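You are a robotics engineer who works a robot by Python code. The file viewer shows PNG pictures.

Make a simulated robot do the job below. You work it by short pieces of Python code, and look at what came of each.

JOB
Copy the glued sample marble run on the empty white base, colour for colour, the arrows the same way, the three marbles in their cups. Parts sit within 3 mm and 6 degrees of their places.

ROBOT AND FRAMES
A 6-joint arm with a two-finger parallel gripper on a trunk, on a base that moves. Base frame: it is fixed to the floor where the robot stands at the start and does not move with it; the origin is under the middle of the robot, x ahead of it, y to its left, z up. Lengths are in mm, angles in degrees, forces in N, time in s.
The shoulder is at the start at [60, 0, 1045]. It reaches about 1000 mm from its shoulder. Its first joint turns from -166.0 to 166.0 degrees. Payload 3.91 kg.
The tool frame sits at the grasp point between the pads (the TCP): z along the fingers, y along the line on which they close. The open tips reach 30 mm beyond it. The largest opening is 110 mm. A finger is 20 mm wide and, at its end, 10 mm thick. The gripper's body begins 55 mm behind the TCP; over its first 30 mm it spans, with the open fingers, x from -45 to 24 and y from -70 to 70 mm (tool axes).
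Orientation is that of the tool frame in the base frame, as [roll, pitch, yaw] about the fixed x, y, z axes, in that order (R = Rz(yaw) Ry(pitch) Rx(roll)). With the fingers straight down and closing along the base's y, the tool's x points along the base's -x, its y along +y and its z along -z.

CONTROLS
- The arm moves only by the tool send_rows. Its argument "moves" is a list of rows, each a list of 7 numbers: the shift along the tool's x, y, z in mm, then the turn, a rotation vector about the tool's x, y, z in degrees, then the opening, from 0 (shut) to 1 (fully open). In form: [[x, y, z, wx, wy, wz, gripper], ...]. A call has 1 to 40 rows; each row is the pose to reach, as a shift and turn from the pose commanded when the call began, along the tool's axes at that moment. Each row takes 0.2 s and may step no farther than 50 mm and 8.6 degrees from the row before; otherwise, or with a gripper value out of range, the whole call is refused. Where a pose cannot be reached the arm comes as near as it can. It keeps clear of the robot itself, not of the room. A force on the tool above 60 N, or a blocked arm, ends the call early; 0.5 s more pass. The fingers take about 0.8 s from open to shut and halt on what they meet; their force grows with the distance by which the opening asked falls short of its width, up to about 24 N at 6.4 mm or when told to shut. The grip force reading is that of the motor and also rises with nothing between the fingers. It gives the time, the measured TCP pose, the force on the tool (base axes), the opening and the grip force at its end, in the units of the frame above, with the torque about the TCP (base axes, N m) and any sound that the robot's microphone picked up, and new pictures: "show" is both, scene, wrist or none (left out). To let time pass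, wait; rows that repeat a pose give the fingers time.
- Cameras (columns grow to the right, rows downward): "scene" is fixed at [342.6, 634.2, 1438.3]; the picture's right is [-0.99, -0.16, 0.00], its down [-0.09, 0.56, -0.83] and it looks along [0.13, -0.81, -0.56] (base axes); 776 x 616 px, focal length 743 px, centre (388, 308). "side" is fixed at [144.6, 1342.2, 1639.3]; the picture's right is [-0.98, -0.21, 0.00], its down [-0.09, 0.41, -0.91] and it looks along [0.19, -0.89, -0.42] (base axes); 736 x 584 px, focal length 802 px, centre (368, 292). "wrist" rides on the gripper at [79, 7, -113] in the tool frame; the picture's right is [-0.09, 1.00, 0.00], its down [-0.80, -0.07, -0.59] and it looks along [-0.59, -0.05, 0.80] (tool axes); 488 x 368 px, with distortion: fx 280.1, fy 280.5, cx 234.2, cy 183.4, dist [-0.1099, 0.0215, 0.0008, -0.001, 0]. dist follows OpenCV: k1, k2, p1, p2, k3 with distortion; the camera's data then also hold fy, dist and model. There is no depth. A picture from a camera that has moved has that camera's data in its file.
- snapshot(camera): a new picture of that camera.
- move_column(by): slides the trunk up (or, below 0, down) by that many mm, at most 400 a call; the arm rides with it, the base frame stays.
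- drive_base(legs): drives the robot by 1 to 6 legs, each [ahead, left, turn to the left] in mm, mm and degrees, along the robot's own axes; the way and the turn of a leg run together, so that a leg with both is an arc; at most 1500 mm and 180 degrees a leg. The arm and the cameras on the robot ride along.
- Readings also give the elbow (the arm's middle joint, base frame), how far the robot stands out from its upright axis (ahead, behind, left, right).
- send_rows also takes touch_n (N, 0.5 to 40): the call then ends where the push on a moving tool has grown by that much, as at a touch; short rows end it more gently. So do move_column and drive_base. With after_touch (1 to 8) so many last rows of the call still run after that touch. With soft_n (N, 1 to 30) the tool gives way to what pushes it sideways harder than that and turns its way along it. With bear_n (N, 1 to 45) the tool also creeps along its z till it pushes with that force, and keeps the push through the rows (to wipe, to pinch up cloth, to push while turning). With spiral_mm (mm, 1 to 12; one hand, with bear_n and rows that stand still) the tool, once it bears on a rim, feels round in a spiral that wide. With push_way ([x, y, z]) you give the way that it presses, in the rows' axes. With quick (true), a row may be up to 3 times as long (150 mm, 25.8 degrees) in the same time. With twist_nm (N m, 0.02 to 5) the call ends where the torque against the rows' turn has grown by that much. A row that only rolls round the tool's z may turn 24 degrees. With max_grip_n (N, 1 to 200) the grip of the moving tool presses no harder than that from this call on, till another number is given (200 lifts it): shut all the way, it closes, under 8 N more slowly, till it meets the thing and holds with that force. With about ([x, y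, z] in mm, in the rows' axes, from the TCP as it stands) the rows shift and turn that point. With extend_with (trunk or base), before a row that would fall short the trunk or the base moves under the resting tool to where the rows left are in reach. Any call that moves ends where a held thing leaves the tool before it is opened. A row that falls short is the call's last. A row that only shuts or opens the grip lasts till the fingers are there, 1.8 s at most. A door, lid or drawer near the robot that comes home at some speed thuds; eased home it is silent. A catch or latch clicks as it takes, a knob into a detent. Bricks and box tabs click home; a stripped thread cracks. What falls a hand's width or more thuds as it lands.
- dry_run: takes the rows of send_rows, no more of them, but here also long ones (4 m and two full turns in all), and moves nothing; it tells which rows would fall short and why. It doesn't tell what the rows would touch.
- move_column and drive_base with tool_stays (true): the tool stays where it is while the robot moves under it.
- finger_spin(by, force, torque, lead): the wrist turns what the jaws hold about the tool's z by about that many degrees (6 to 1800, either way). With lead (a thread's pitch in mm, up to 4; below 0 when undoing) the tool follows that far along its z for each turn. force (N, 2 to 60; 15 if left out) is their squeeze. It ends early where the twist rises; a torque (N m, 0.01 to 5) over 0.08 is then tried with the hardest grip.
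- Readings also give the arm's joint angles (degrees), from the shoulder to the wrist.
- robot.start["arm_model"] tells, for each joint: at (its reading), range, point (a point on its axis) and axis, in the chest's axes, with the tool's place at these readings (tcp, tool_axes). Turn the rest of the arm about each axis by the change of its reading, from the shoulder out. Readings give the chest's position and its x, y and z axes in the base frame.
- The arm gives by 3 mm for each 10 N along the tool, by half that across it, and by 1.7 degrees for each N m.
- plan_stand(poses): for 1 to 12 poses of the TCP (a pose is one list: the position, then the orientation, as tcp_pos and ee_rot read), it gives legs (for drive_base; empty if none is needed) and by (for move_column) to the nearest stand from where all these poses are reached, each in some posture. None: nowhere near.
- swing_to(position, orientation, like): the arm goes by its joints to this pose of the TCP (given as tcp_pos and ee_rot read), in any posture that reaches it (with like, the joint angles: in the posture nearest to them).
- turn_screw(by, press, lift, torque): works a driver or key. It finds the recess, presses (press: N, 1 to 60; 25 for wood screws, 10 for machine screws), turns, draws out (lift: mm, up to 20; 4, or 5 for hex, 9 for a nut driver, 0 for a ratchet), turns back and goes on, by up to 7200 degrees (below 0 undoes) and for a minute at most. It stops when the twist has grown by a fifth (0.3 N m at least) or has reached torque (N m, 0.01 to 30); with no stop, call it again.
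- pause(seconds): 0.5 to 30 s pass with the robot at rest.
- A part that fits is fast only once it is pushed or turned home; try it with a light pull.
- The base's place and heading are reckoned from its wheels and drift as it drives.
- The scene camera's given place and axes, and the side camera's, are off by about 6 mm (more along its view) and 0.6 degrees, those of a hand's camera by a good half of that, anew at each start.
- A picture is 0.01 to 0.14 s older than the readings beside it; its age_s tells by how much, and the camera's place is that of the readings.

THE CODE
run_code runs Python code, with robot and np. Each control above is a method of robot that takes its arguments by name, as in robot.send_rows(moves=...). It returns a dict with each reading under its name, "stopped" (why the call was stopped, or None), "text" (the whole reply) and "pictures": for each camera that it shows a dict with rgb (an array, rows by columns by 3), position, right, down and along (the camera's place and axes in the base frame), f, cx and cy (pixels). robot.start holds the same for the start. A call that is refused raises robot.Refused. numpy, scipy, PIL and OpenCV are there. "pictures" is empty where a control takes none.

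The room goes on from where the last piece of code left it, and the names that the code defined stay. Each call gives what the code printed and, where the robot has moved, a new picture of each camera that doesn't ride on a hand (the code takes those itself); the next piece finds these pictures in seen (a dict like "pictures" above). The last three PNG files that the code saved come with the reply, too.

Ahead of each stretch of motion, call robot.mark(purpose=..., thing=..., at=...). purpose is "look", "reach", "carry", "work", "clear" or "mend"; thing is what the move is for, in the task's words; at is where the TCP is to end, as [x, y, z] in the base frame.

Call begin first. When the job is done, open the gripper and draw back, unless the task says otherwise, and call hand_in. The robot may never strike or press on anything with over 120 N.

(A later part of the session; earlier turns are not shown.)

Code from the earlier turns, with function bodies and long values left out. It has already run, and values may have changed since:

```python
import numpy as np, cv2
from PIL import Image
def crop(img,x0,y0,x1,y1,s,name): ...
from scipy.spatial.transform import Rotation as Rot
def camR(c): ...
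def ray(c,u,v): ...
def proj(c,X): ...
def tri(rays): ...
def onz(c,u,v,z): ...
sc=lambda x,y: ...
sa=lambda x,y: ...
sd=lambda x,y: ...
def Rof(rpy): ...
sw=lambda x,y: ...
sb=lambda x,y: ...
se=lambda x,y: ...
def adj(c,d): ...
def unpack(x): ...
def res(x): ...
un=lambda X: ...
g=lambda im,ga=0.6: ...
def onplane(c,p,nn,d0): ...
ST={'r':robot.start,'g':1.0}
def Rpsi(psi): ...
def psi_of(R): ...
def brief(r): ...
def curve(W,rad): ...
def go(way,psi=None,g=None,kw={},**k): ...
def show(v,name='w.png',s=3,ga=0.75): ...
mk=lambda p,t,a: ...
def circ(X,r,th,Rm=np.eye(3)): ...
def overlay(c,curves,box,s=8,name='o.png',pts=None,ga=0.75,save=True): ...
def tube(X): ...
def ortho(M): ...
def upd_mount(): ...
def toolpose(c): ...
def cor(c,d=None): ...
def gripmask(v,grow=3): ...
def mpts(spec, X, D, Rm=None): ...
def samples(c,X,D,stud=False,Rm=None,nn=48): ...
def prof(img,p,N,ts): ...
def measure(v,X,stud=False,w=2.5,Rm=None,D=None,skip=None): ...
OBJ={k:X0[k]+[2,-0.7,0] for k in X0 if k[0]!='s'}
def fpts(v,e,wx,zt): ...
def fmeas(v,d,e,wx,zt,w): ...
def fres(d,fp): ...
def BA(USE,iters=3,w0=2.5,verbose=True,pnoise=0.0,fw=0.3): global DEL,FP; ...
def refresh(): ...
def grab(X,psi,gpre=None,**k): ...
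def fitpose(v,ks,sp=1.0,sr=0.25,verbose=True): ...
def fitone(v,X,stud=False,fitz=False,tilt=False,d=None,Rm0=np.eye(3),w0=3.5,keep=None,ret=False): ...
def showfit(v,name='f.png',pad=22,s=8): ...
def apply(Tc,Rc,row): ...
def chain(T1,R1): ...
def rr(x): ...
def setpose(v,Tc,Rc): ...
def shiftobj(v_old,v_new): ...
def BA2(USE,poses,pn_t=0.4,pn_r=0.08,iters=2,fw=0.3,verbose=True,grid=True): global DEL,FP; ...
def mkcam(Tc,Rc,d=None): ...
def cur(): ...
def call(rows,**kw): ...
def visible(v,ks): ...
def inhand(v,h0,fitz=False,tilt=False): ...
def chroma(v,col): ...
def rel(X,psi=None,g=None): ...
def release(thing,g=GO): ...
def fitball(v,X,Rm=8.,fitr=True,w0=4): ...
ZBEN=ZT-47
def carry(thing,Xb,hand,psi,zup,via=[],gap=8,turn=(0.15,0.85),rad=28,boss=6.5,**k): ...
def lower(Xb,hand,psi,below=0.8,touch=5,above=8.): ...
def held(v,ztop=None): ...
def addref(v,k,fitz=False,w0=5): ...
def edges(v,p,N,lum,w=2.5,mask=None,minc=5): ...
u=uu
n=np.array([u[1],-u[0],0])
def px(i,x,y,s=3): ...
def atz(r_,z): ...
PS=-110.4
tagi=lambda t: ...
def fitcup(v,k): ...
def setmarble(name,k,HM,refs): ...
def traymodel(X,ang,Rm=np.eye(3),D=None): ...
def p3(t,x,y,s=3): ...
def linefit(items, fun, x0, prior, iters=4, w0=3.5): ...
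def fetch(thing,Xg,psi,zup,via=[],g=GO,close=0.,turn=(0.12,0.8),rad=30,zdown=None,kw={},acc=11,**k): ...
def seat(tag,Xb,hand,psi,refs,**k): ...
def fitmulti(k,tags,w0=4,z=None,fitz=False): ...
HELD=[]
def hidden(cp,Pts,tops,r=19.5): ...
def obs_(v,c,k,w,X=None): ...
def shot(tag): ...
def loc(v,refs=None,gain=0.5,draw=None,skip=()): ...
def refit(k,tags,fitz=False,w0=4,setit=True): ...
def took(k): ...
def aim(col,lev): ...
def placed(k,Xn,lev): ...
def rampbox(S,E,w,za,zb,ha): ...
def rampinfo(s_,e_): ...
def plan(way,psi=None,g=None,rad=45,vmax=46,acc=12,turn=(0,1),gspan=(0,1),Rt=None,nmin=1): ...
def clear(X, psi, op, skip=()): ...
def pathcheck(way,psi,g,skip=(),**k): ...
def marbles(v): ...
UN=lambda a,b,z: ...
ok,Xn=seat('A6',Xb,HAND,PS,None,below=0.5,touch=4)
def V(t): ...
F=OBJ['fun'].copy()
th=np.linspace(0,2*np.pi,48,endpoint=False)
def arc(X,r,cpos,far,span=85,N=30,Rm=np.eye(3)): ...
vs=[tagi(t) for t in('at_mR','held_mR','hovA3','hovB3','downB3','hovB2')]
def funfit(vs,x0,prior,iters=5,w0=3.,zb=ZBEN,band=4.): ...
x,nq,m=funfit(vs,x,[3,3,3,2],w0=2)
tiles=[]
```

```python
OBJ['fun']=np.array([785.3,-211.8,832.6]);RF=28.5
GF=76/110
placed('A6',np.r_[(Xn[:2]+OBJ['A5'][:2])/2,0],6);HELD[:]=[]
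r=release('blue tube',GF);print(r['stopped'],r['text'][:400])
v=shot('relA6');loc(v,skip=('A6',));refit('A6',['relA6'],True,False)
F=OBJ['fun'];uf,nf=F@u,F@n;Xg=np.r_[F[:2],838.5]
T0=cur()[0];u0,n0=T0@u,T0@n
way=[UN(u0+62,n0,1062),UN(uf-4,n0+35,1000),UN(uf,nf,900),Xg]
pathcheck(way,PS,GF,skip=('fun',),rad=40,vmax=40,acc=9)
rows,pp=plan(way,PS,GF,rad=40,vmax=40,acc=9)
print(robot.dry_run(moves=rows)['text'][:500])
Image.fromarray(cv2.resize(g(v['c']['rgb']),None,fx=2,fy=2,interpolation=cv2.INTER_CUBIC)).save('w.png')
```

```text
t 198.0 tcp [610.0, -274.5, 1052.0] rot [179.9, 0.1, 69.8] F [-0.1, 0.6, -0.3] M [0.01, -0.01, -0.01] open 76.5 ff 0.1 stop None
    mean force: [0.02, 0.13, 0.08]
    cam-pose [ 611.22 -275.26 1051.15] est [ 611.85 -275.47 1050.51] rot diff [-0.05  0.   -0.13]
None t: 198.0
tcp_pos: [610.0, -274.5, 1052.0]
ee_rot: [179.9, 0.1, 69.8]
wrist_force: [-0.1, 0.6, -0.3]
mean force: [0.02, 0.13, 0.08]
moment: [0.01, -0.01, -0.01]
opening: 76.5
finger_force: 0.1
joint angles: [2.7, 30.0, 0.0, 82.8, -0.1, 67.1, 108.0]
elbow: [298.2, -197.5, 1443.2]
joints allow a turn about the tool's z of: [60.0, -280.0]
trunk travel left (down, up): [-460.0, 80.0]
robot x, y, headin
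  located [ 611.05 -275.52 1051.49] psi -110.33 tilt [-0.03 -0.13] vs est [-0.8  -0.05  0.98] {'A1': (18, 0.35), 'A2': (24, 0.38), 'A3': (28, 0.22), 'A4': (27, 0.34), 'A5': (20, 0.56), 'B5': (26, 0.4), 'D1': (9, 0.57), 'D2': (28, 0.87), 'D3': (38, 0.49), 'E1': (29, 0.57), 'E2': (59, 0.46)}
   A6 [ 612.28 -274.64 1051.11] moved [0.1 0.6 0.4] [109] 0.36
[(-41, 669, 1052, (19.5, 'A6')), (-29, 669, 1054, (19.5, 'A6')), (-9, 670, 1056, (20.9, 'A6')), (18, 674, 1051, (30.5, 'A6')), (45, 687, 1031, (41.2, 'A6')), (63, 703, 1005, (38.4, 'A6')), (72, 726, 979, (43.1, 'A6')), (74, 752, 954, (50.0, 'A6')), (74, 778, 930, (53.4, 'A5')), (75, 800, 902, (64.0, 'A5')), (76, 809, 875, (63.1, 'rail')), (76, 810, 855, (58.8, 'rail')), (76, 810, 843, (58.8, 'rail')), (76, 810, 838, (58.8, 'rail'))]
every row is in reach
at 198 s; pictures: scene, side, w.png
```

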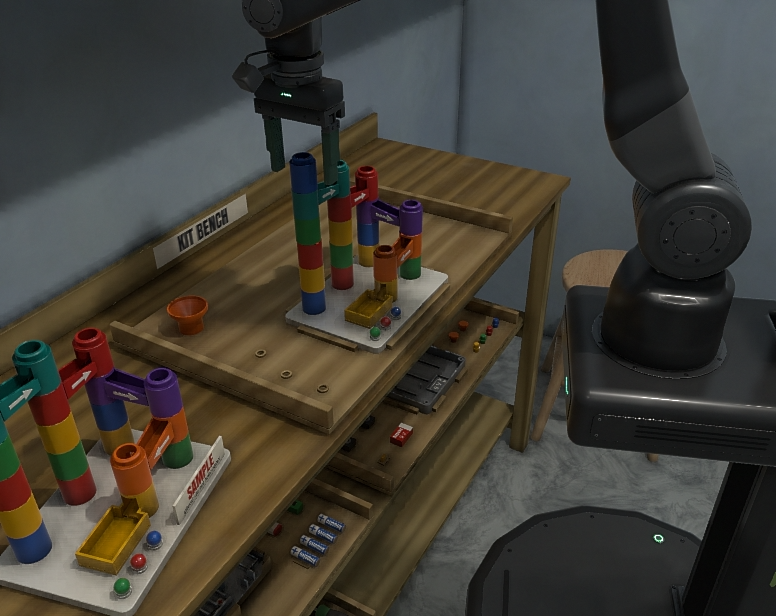

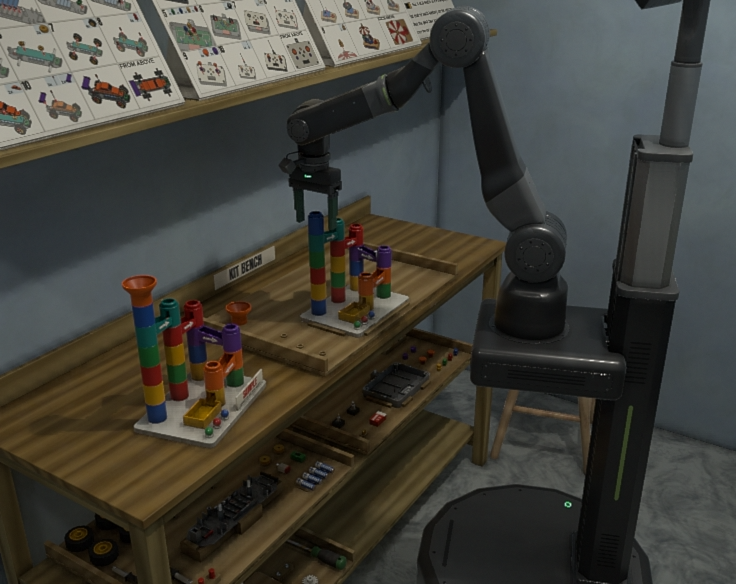

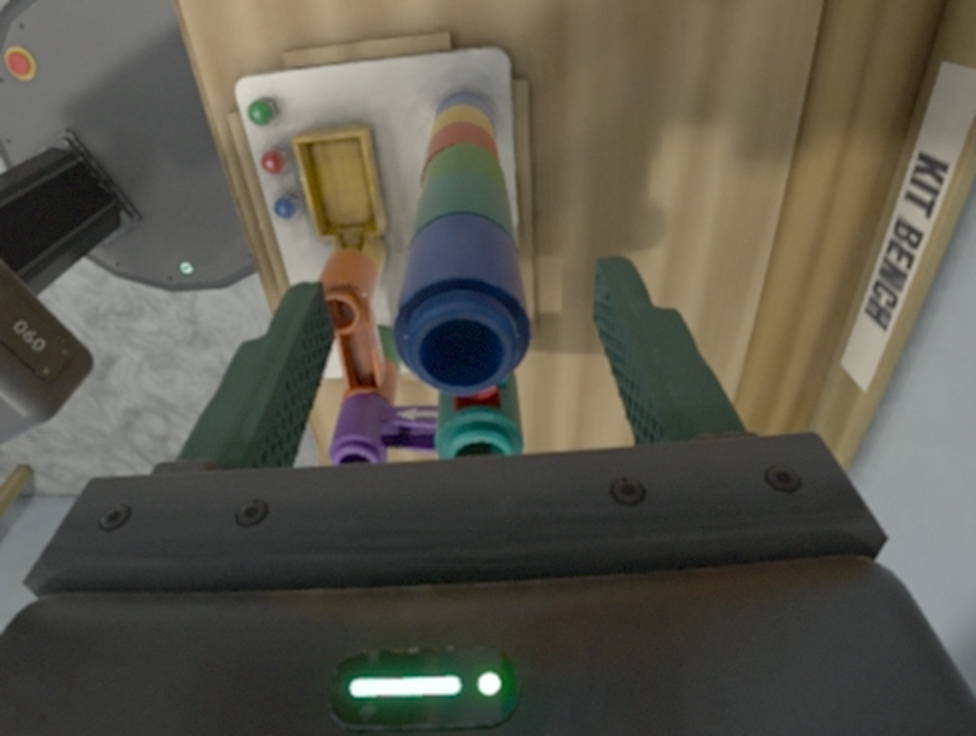

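```python
OBJ['A6']=np.array([612.2,-274.9,1050.8])
way=[UN(u0+62,n0,1062),UN(uf-4,n0+35,1000),UN(uf,nf,912),Xg]
rows,pp=plan(way,PS,GF,rad=40,vmax=40,acc=9);rows.append(rows[-1][:6]+[0.])
mk('reach','orange funnel',Xg)
r=call(rows)
v=shot('held_fun');Tf,Rf=loc(v)
c=cor(v['c'])
overlay(c,[circ(F,RF,th),circ(np.r_[F[:2],ZBEN],18,th)],(90,40,390,260),5,'w.png',ga=.6)
```

```text
t 202.3 tcp [785.2, -209.2, 838.8] rot [179.5, 0.0, 69.7] F [-0.6, -0.4, 0.5] M [0.01, 0.01, 0.01] open 55.6 ff 24.1 stop None
    cam-pose [ 783.64 -210.34  838.81] est [ 785.3 -211.8  838.5] rot diff [-0.42  0.18 -0.04]
  located [ 784.71 -210.45  838.7 ] psi -110.38 tilt [-0.25  0.11] vs est [-0.59  1.35  0.2 ] no refs
at 202 s; pictures: scene, side, w.png
```

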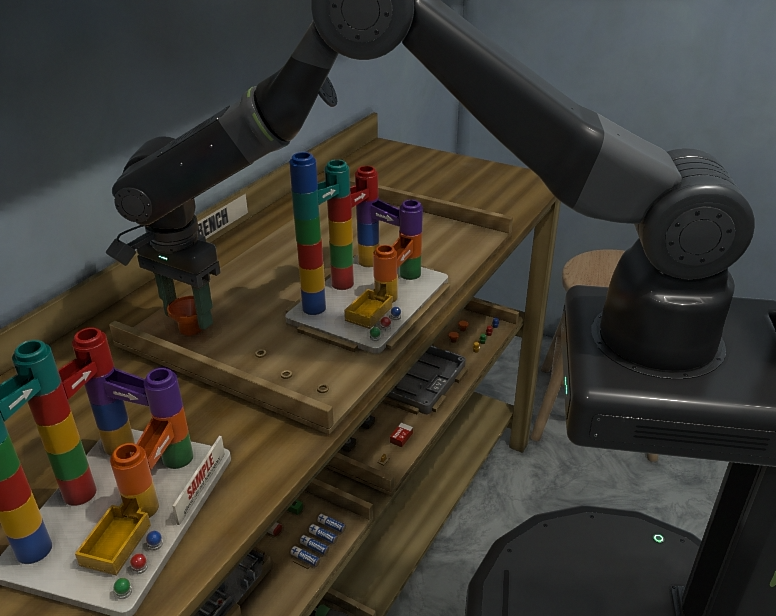

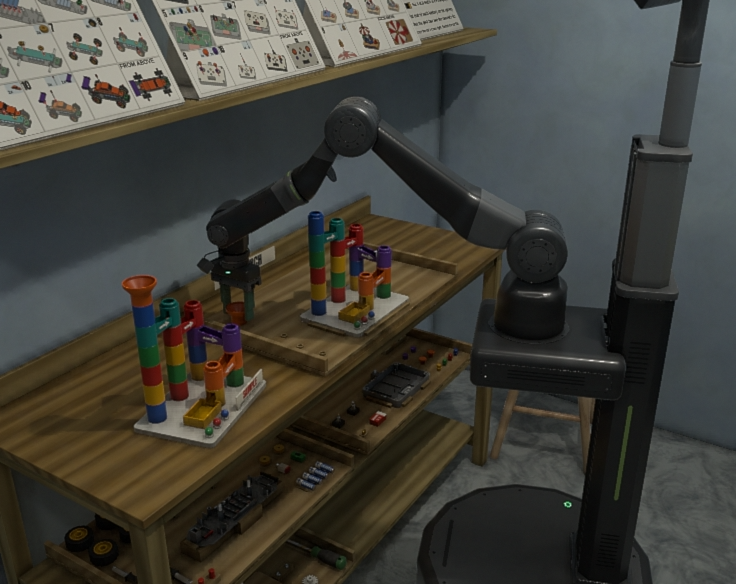

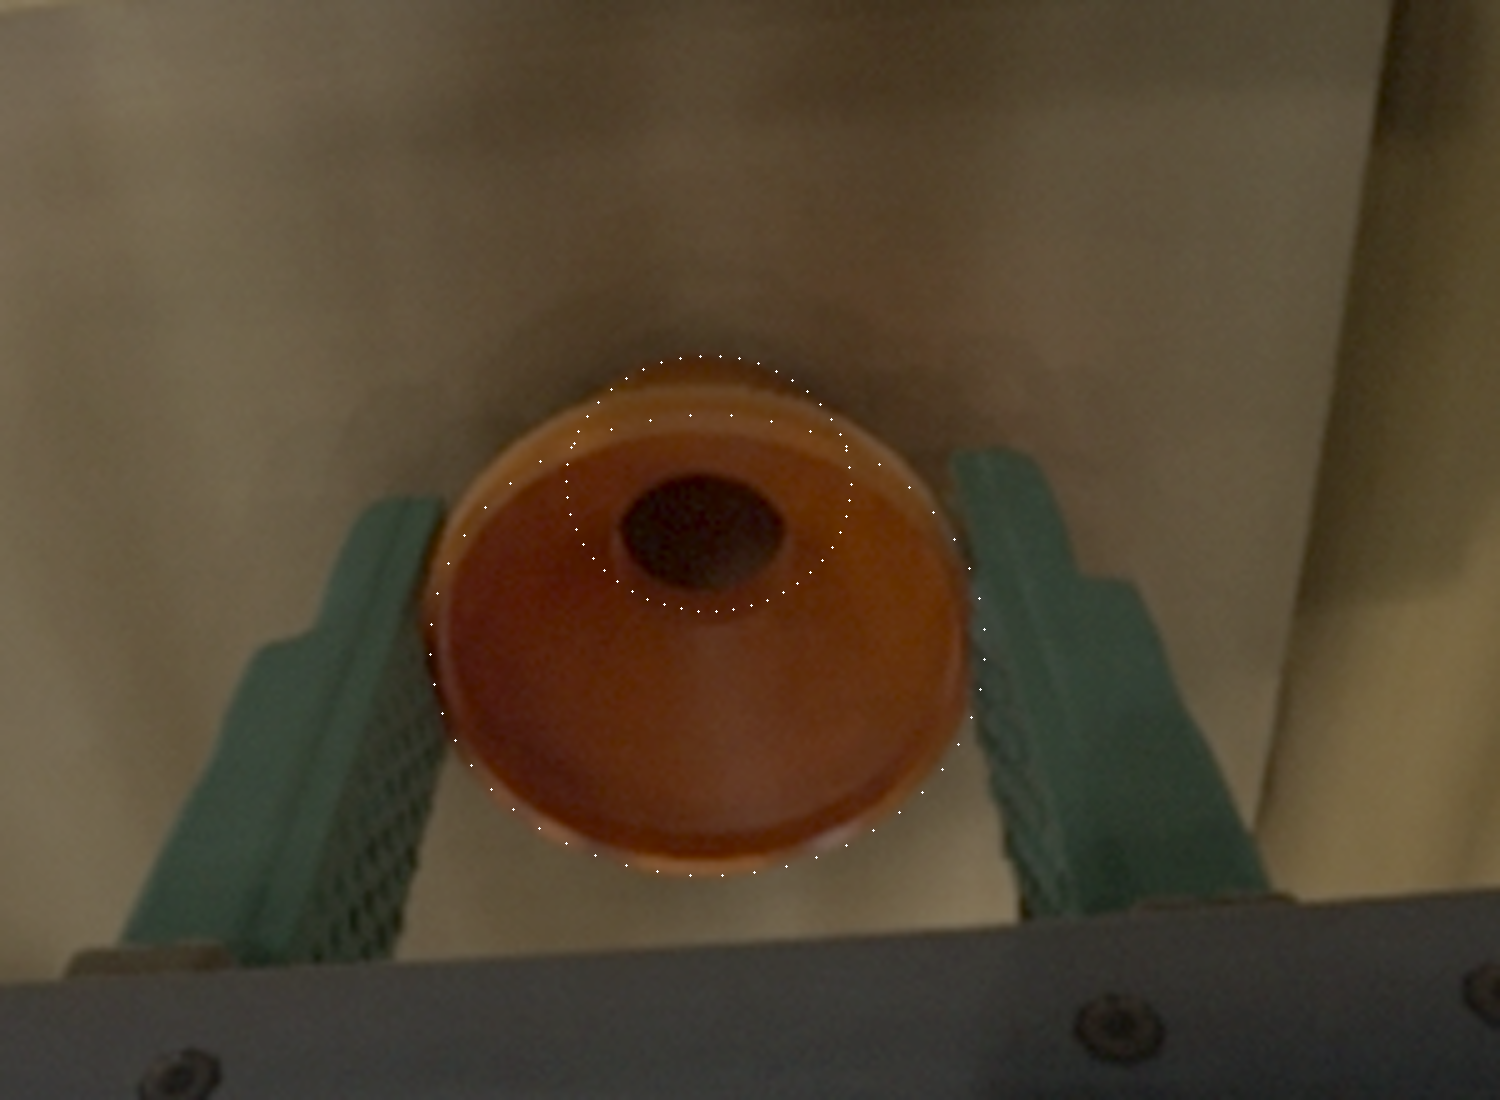

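```python
def funhand(v,x0,prior,w0=2.5,draw='w.png'):
    # x: rim centre in tool (3), tilt about tool x,y (deg), R outer, R inner, band height, bore r, bore depth
    Tt,Rt=toolpose(v['c']);cp=cor(v['c'])['position']
    def geo(x):
        Rm=Rt@Rot.from_rotvec(np.radians([x[3],x[4],0])).as_matrix()@np.diag([1,-1,-1.]);return Tt+Rt@x[:3],Rm
    def fun(x):
        top,Rm=geo(x);z=Rm[:,2]
        return [arc(top,x[5],cp,True,60,30,Rm),arc(top,x[6],cp,True,70,30,Rm),arc(top,x[6],cp,False,70,30,Rm),arc(top-z*x[7],x[5],cp,False,60,30,Rm),arc(top-z*40.2,18,cp,False,25,12,Rm),arc(top-z*x[9],x[8],cp,False,80,16,Rm)]
    x,nq,m=linefit([(v,range(6))],fun,x0,prior,4,w0)
    top,Rm=geo(x);bot=Rt.T@(top-Rm[:,2]*40.2-Tt)
    print('  funnel',x.round(2),'foot in hand',bot.round(2),nq,m)
    c,L,q=v['last'];overlay(c,[L],(160,95,305,230),9,draw,pts=q,ga=.6)
    return x,bot
v=tagi('held_fun')
xf,bot=funhand(v,np.array([0,0,6.0,0,0,28.8,26.3,5,9.5,21]),[3,3,.5,.3,.3,.5,1.5,2,1.5,4])
xf,bot=funhand(v,np.r_[xf[:2],6.0,0,0,28.8,xf[6:]],[3,3,.5,.3,.3,.5,1.5,2,1.5,4],w0=2)
HF=bot.copy();Xb=np.array([612.1,-274.85,1044.3])
Tg=Xb-Rpsi(PS)@HF;ua,na=Tg@u,Tg@n;T0=cur()[0];print(Tg,ua,na)
way=[np.r_[T0[:2],885],UN(uf-12,na+22,990),UN(ua+75,na,1122),np.r_[Tg[:2],1122],np.r_[Tg[:2],Tg[2]+12]]
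pathcheck(way,PS,56/110,skip=('fun',),rad=30,vmax=38,acc=8)
rows,pp=plan(way,PS,0,rad=30,vmax=38,acc=8);print(len(rows),robot.dry_run(moves=rows)['text'][:300])
```

```text
funnel [-1.920e+00 -1.000e-02  7.870e+00 -1.300e-01  5.500e-01  2.713e+01
  2.708e+01  1.185e+01  1.033e+01  2.418e+01] foot in hand [-1.53  0.08 48.07] 125 0.11
  funnel [-1.06  0.08  6.68 -0.   -0.12 28.93 26.66  5.82 10.27 24.25] foot in hand [-1.15  0.08 46.88] 114 0.1
[ 612.42504171 -273.74444068 1091.18068886] -42.71391482326527 669.4594625535658
[(76, 810, 842, (58.5, 'rail')), (76, 810, 854, (58.5, 'rail')), (76, 807, 873, (59.0, 'rail')), (74, 795, 897, (65.1, 'rail')), (72, 769, 921, (54.8, 'A5')), (69, 742, 945, (46.5, 'A5')), (66, 714, 970, (43.9, 'A6')), (61, 693, 999, (39.3, 'A6')), (53, 684, 1033, (38.9, 'A6')), (45, 678, 1069, (54.8, 'A6')), (35, 673, 1104, (57.4, 'A6')), (8, 670, 1122, (50.6, 'A6')), (-20, 669, 1122, (42.5, 'A6')), (-38, 669, 1117, (37.3, 'A6')), (-43, 669, 1107, (27.9, 'A6')), (-43, 669, 1103, (24.4, 'A6'))]
16 every row is in reach
at 202 s; pictures: scene, side, w.png
```

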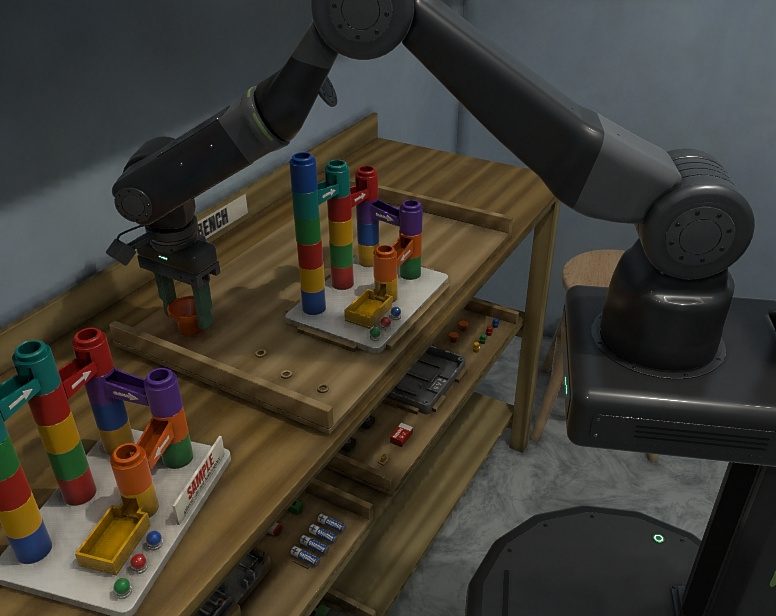

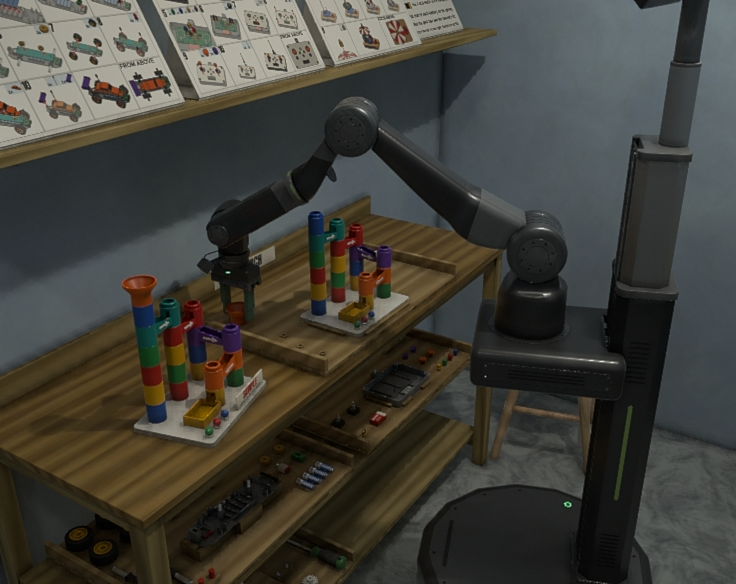

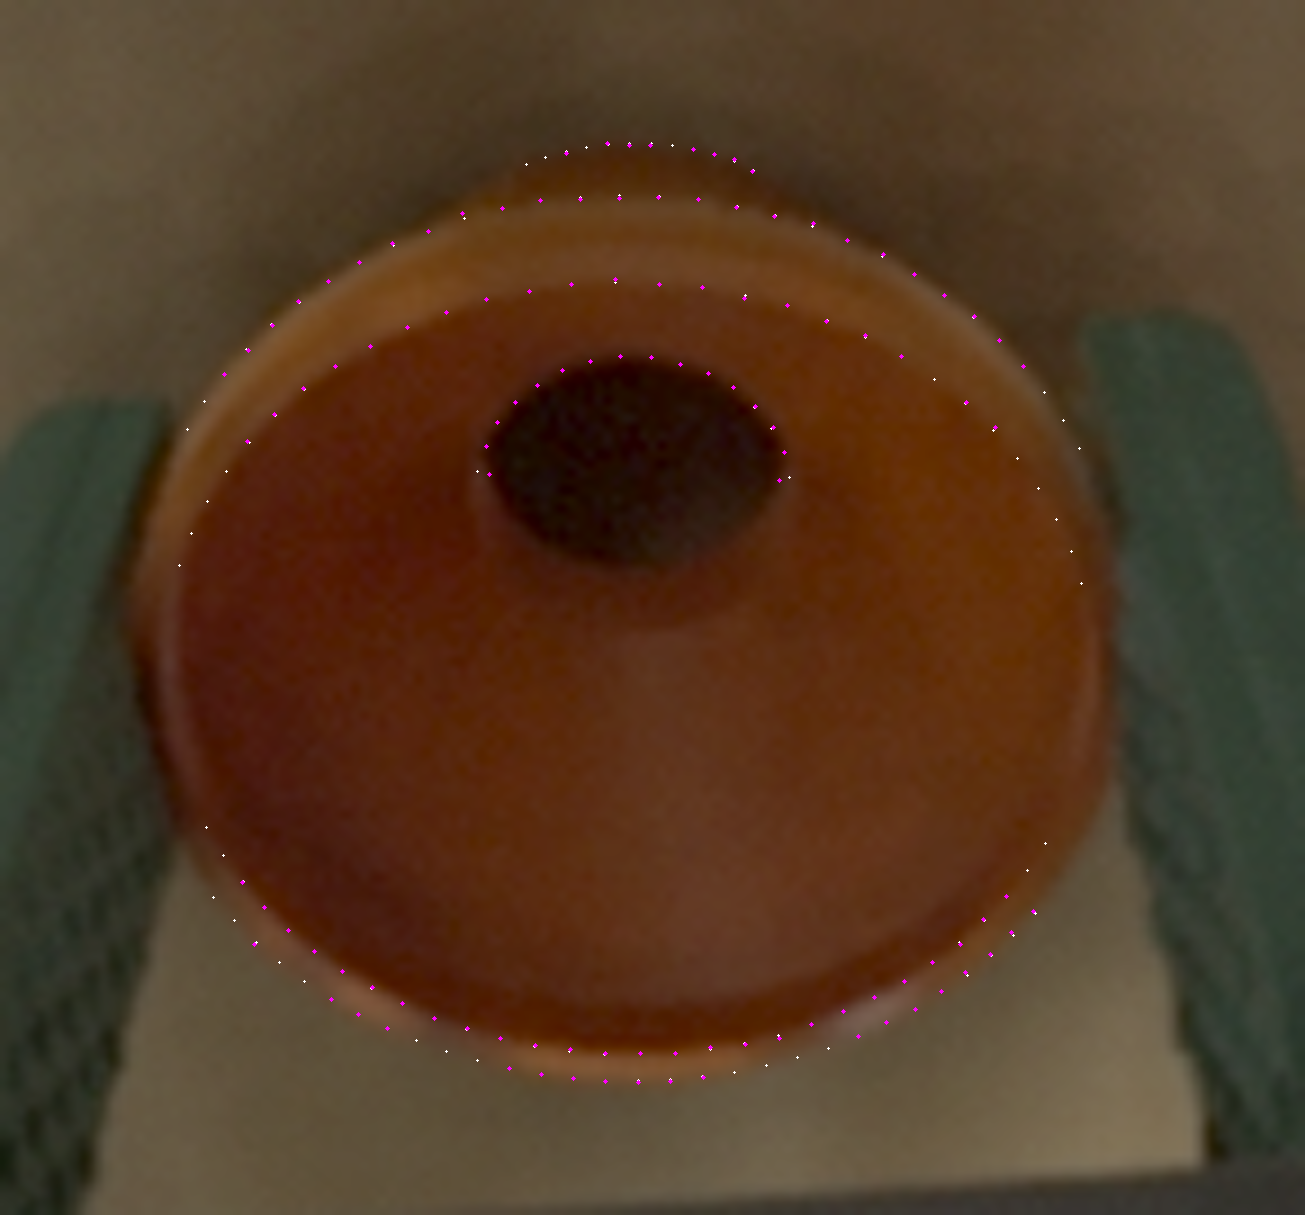

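```python
HF=np.array([-1.05,0.08,46.6]);Tg=Xb-Rpsi(PS)@HF
way=[np.r_[T0[:2],880],UN(uf-12,na+12,985),UN(ua+75,na-2,1122),np.r_[Tg[:2],1122],np.r_[Tg[:2],Tg[2]+12]]
mk('carry','orange funnel',Tg)
r=go(way,PS,rad=30,vmax=38,acc=8)
# mask out the held funnel for the edge fits
def funmask(v,x):
    Tt,Rt=toolpose(v['c']);c=cor(v['c']);top=Tt+Rt@x[:3]
    P=np.vstack([proj(c,circ(top,30,th)),proj(c,circ(top-[0,0,7],30,th)),proj(c,circ(top-[0,0,40.5],19,th))])
    m=np.zeros(v['c']['rgb'].shape[:2],np.uint8);cv2.fillConvexPoly(m,cv2.convexHull(P.astype(np.float32)).astype(np.int32),1)
    return cv2.dilate(m,np.ones((5,5),np.uint8))>0
v=shot('hovA7')
x2,bot2=funhand(v,xf,[2,2,.7,2,2,.05,.05,.05,.05,.05],w0=2,draw='w2.png')
v['mask0']=v['mask'].copy();v['mask']=v['mask']|funmask(v,x2)
Tf,Rf=loc(v,draw='w.png')
print('foot',(Tf+Rf@bot2).round(2),'aim',Xb)
```

```text
t 205.8 tcp [612.9, -274.1, 1102.9] rot [-180.0, 0.1, 69.6] F [0.0, -0.2, -0.6] M [-0.01, -0.01, 0.07] open 55.6 ff 24.3 stop None
    cam-pose [ 612.89 -273.07 1102.58] est [ 612.39 -273.84 1102.9 ] rot diff [-0.01  0.08 -0.09]
  funnel [-1.19 -0.2   6.68 -0.73  0.4  28.94 26.64  5.82 10.15 24.25] foot in hand [-0.91  0.32 46.88] 97 0.12
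  located [ 612.62 -273.68 1102.65] psi -110.36 tilt [-0.05  0.07] vs est [ 0.23  0.15 -0.25] {'A1': (15, 0.62), 'A2': (23, 0.33), 'A3': (26, 0.18), 'A4': (25, 0.24), 'A5': (17, 0.43), 'A6': (24, 1.08), 'C4': (22, 0.12), 'D3': (18, 0.31), 'E1': (23, 0.48), 'E2': (41, 0.23)}
foot [ 612.66 -274.61 1055.77] aim [ 612.1  -274.85 1044.3 ]
at 206 s; pictures: scene, side, w2.png, w.png
```

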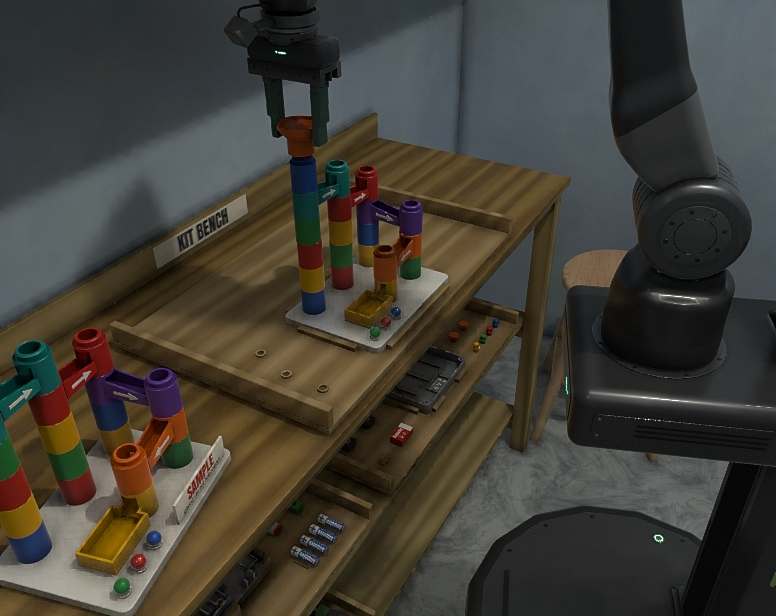

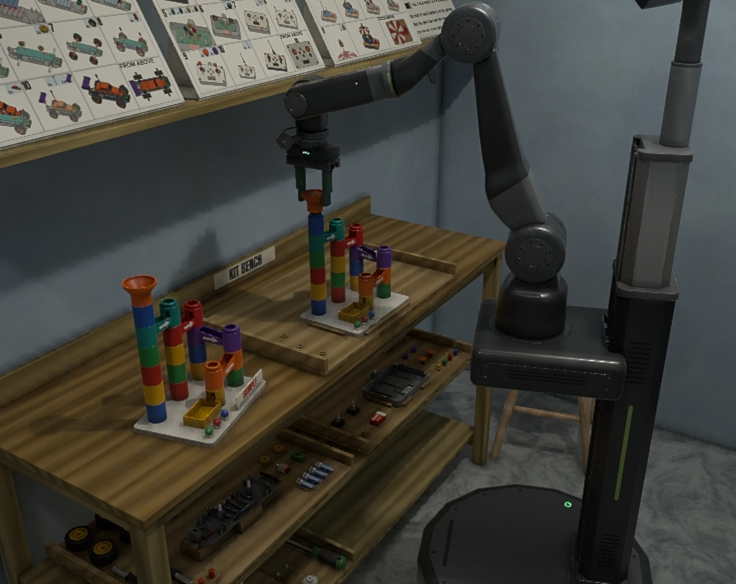

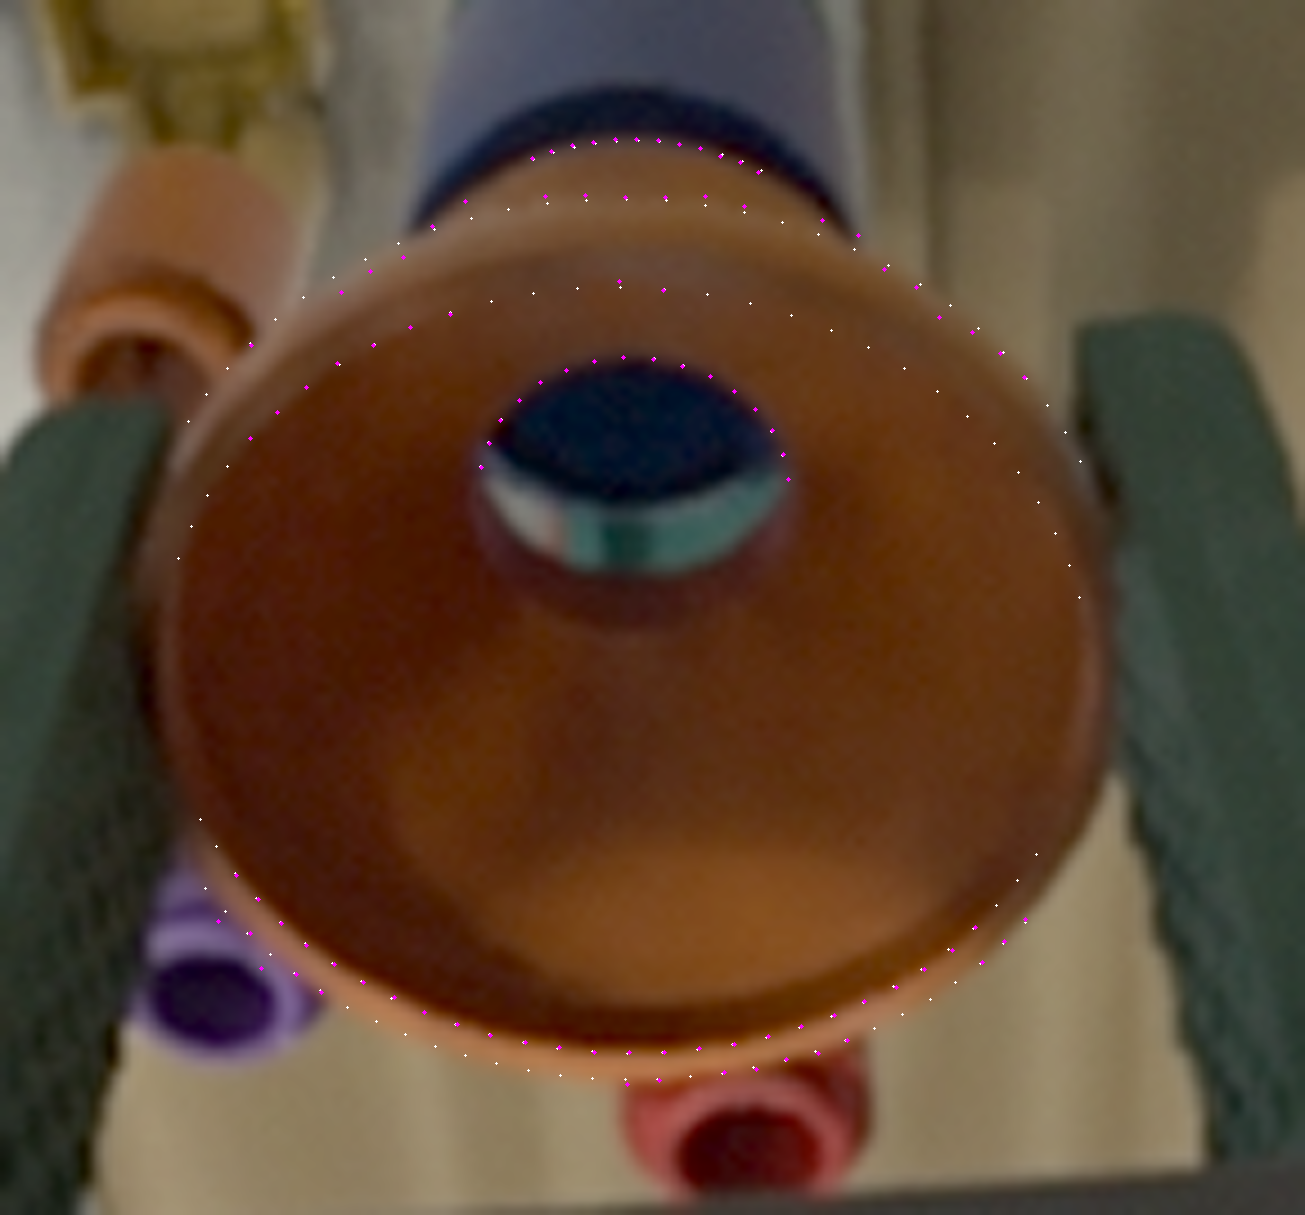

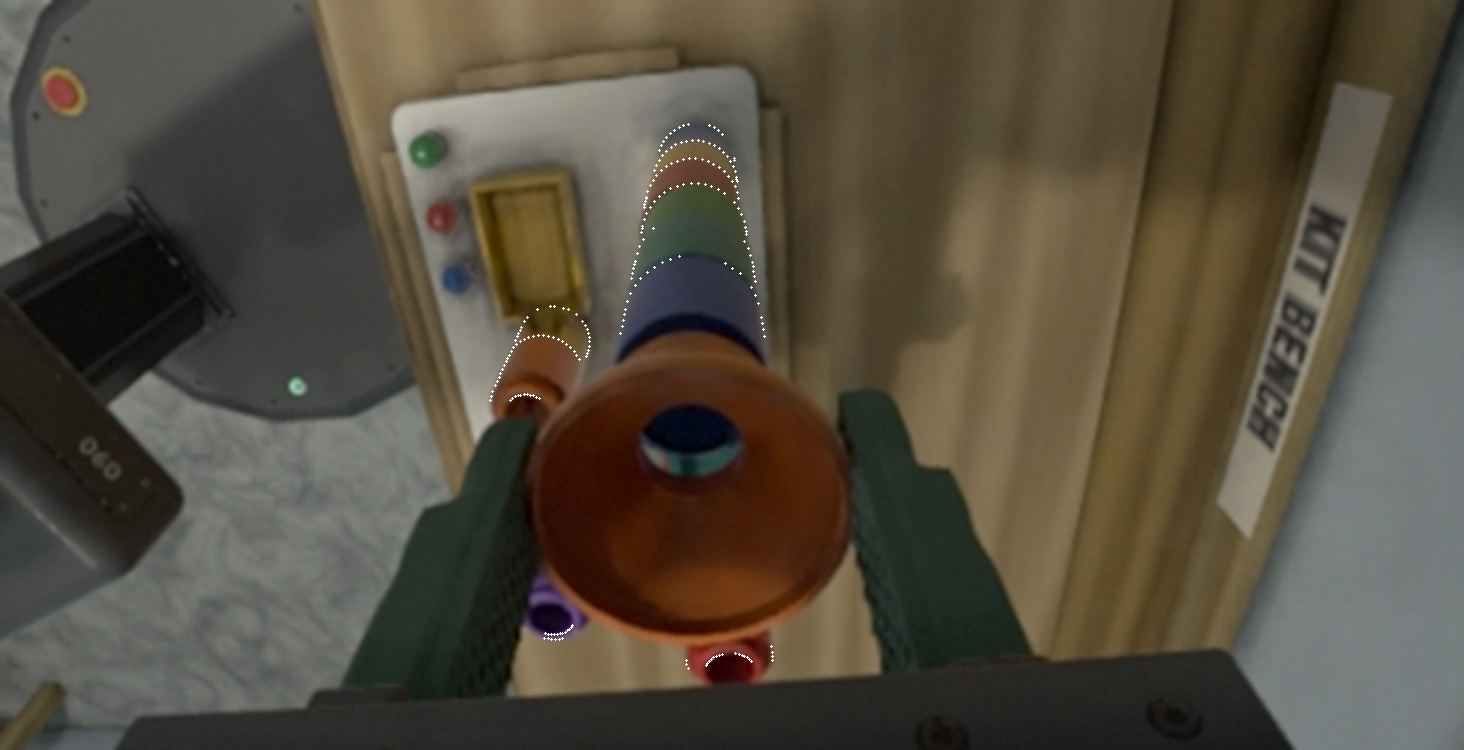

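```python
cp=cor(v['c'])['position']
xs,nq,m=linefit([(v,[0])],lambda x:[arc([x[0],x[1],1044.3],18,cp,False,65,30)],OBJ['A6'][:2],[2,2],3,2.5);print('A6 shoulder seen at',xs.round(2),nq,m)
HF=np.array([-1.0,0.2,46.7])
assert np.linalg.norm(xs-Xb[:2])<1.8
Xb=np.r_[(Xb[:2]*2+xs)/3,1044.3]
r,Tg=lower(Xb,HF,PS,below=0.5,touch=4)
if r['stopped']: ST['est']=(np.r_[Tg[:2],ST['est'][0][2]],ST['est'][1])
v=shot('downA7')
x3,bot3=funhand(v,xf,[2,2,.7,2,2,.05,.05,.05,.05,.05],w0=2,draw='w2.png')
v['mask']=v['mask']|funmask(v,x3)
Tf,Rf=loc(v,skip=('A6',))
print('foot',(Tf+Rf@bot3).round(2),'aim',Xb.round(2))
sc=robot.snapshot(camera='scene')['pictures']['scene']['rgb']
crop(sc,250,80,390,240,8,'s.png')
```

```text
A6 shoulder seen at [ 611.84 -274.9 ] 18 0.12
  seat tcp [ 612.18 -273.86 1091.  ]
t 207.1 tcp [612.1, -273.7, 1092.1] rot [-180.0, 0.0, 69.6] F [-0.8, -0.3, -0.1] M [-0.03, 0.0, 0.01] open 55.6 ff 23.9 stop None
    cam-pose [ 612.56 -272.74 1090.97] est [ 612.18 -273.86 1090.5 ] rot diff [-0.07  0.09  0.02]
  funnel [-1.38 -0.19  7.06 -0.5  -0.07 28.95 26.63  5.82 10.27 24.26] foot in hand [-1.43  0.15 47.26] 99 0.1
  located [ 612.24 -274.03 1091.23] psi -110.4 tilt [-0.05  0.01] vs est [ 0.07 -0.17  0.73] {'A1': (15, 0.78), 'A2': (23, 0.28), 'A3': (25, 0.16), 'A4': (25, 0.38), 'A5': (17, 0.27), 'D3': (38, 0.68), 'E1': (22, 0.51), 'E2': (26, 0.34)}
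foot [ 611.93 -275.43 1043.98] aim [ 612.01 -274.87 1044.3 ]
at 207 s; pictures: scene, side, w2.png, s.png
```

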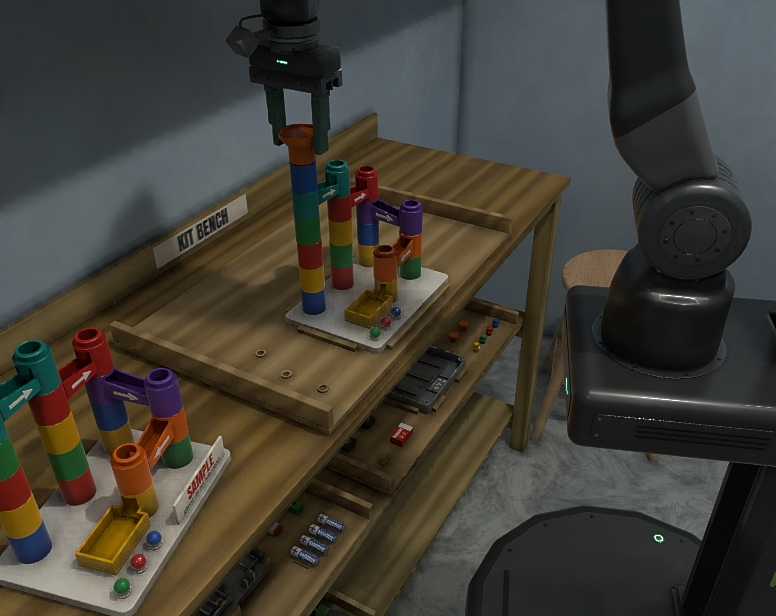

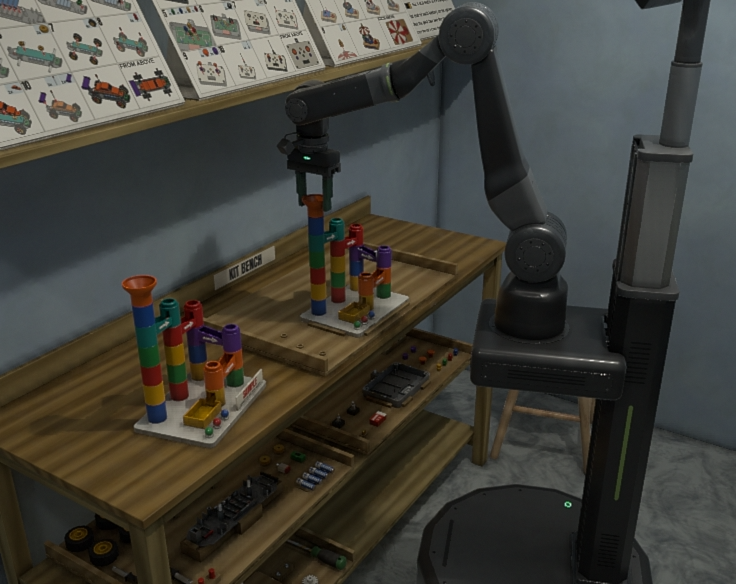

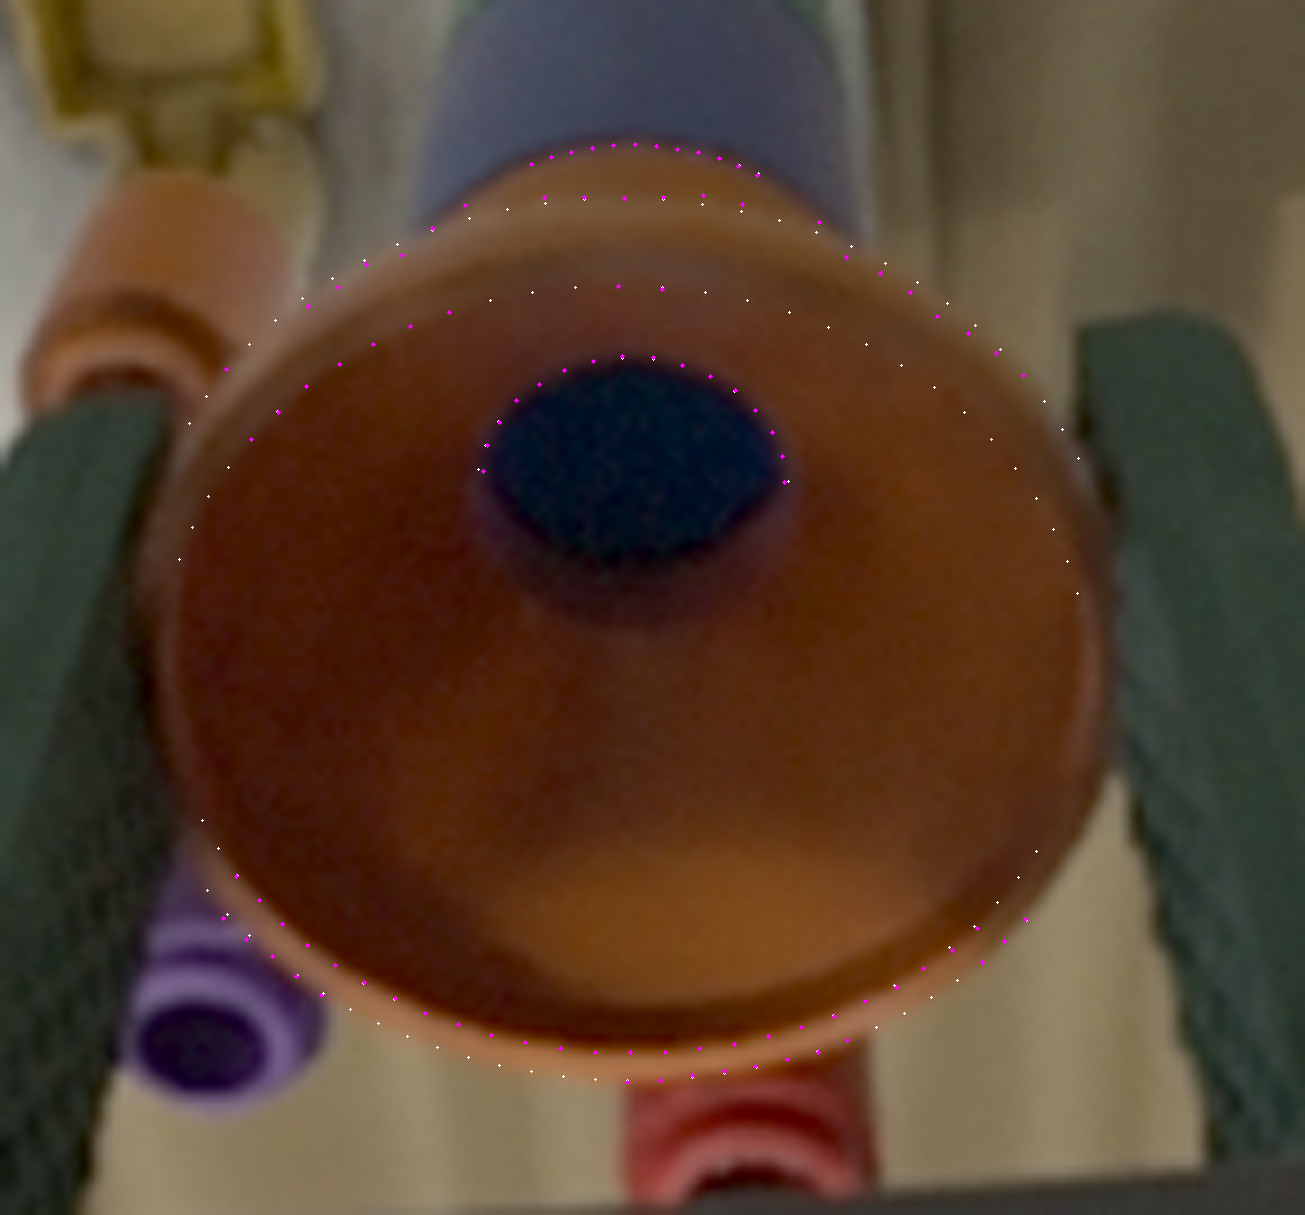

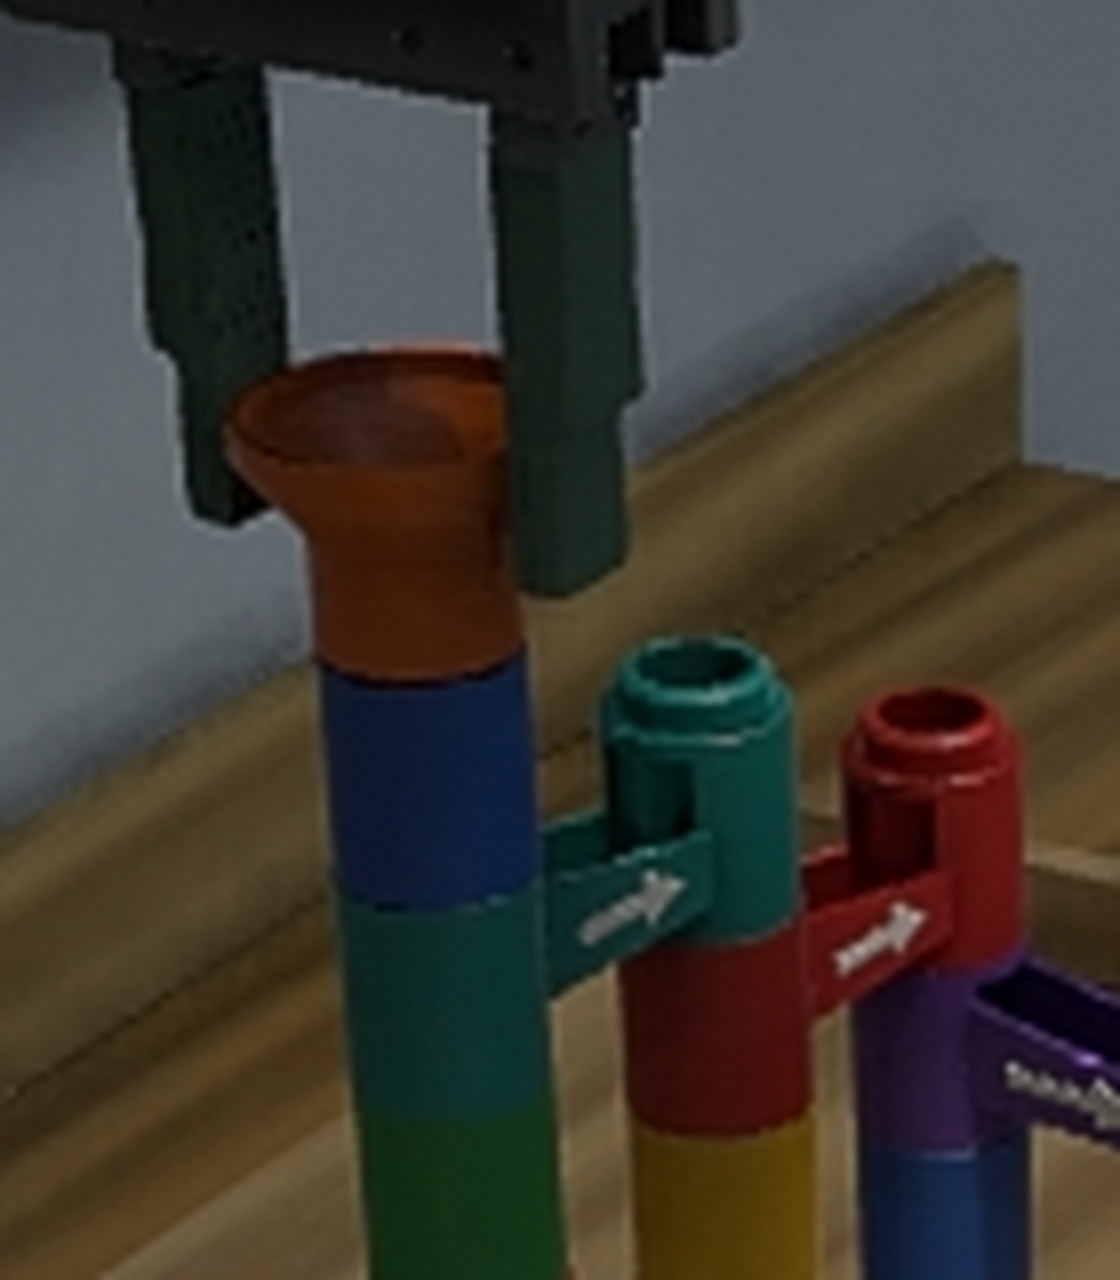

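```python
OBJ['fun']=np.array([612.0,-275.2,1084.5])
T0=cur()[0];u0,n0=T0@u,T0@n
way=[UN(u0+4,n0,1128),UN(u0+60,n0-18,1150),UN(u0+150,n0-85,1150)]
mk('clear','orange funnel',way[-1])
r=call([[0,0,0,0,0,0,88/110]])
v=shot('relA7')
x4,bot4=funhand(v,x3,[2,2,1.,2,2,.05,.05,.05,.05,.05],w0=2,draw='w2.png')
pathcheck(way,PS,88/110,rad=30,vmax=38,acc=9)
rows,pp=plan(way,PS,1.,rad=30,vmax=38,acc=9);d=robot.dry_run(moves=rows)['text'];print(d[:200])
if abs(bot4[2]-47.5)<2 and np.hypot(bot4[0]+1.2,bot4[1])<2.5 and 'every row is in reach' in d:
    r=call(rows);v=shot('final')
    Image.fromarray(cv2.resize(g(v['c']['rgb']),None,fx=3,fy=3,interpolation=cv2.INTER_CUBIC)).save('w.png')
```

```text
t 208.1 tcp [612.2, -273.4, 1091.7] rot [-180.0, 0.0, 69.7] F [0.7, 0.8, -0.8] M [0.02, 0.01, 0.01] open 88.8 ff 0.1 stop None
    mean force: [-0.11, 0.06, -0.22]
    cam-pose [ 612.65 -272.42 1090.5 ] est [ 612.21 -273.95 1090.87] rot diff [-0.01  0.07  0.03]
  funnel [-1.36  0.18  7.96 -0.1  -0.65 28.95 26.64  5.82 10.25 24.26] foot in hand [-1.82  0.24 48.15] 113 0.08
[(-43, 669, 1095, (12.8, 'fun')), (-41, 669, 1108, (12.6, 'fun')), (-31, 667, 1126, (11.6, 'fun')), (-7, 659, 1140, (17.6, 'fun')), (24, 645, 1149, (31.7, 'fun')), (53, 625, 1150, (49.9, 'fun')), (77, 607, 1150, (71.6, 'fun')), (94, 594, 1150, (91.8, 'fun')), (104, 587, 1150, (107.2, 'fun')), (107, 584, 1150, (116.2, 'fun'))]
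every row is in reach
t 210.7 tcp [585.3, -103.3, 1151.4] rot [-179.8, 0.0, 69.6] F [0.3, 0.0, 0.4] M [0.01, 0.03, -0.03] open 109.3 ff 0.0 stop None
    cam-pose [ 583.67 -102.25 1150.29] est [ 584.92 -103.71 1150.  ] rot diff [ 0.28 -0.04 -0.02]
at 211 s; pictures: scene, side, w2.png, w.png
```

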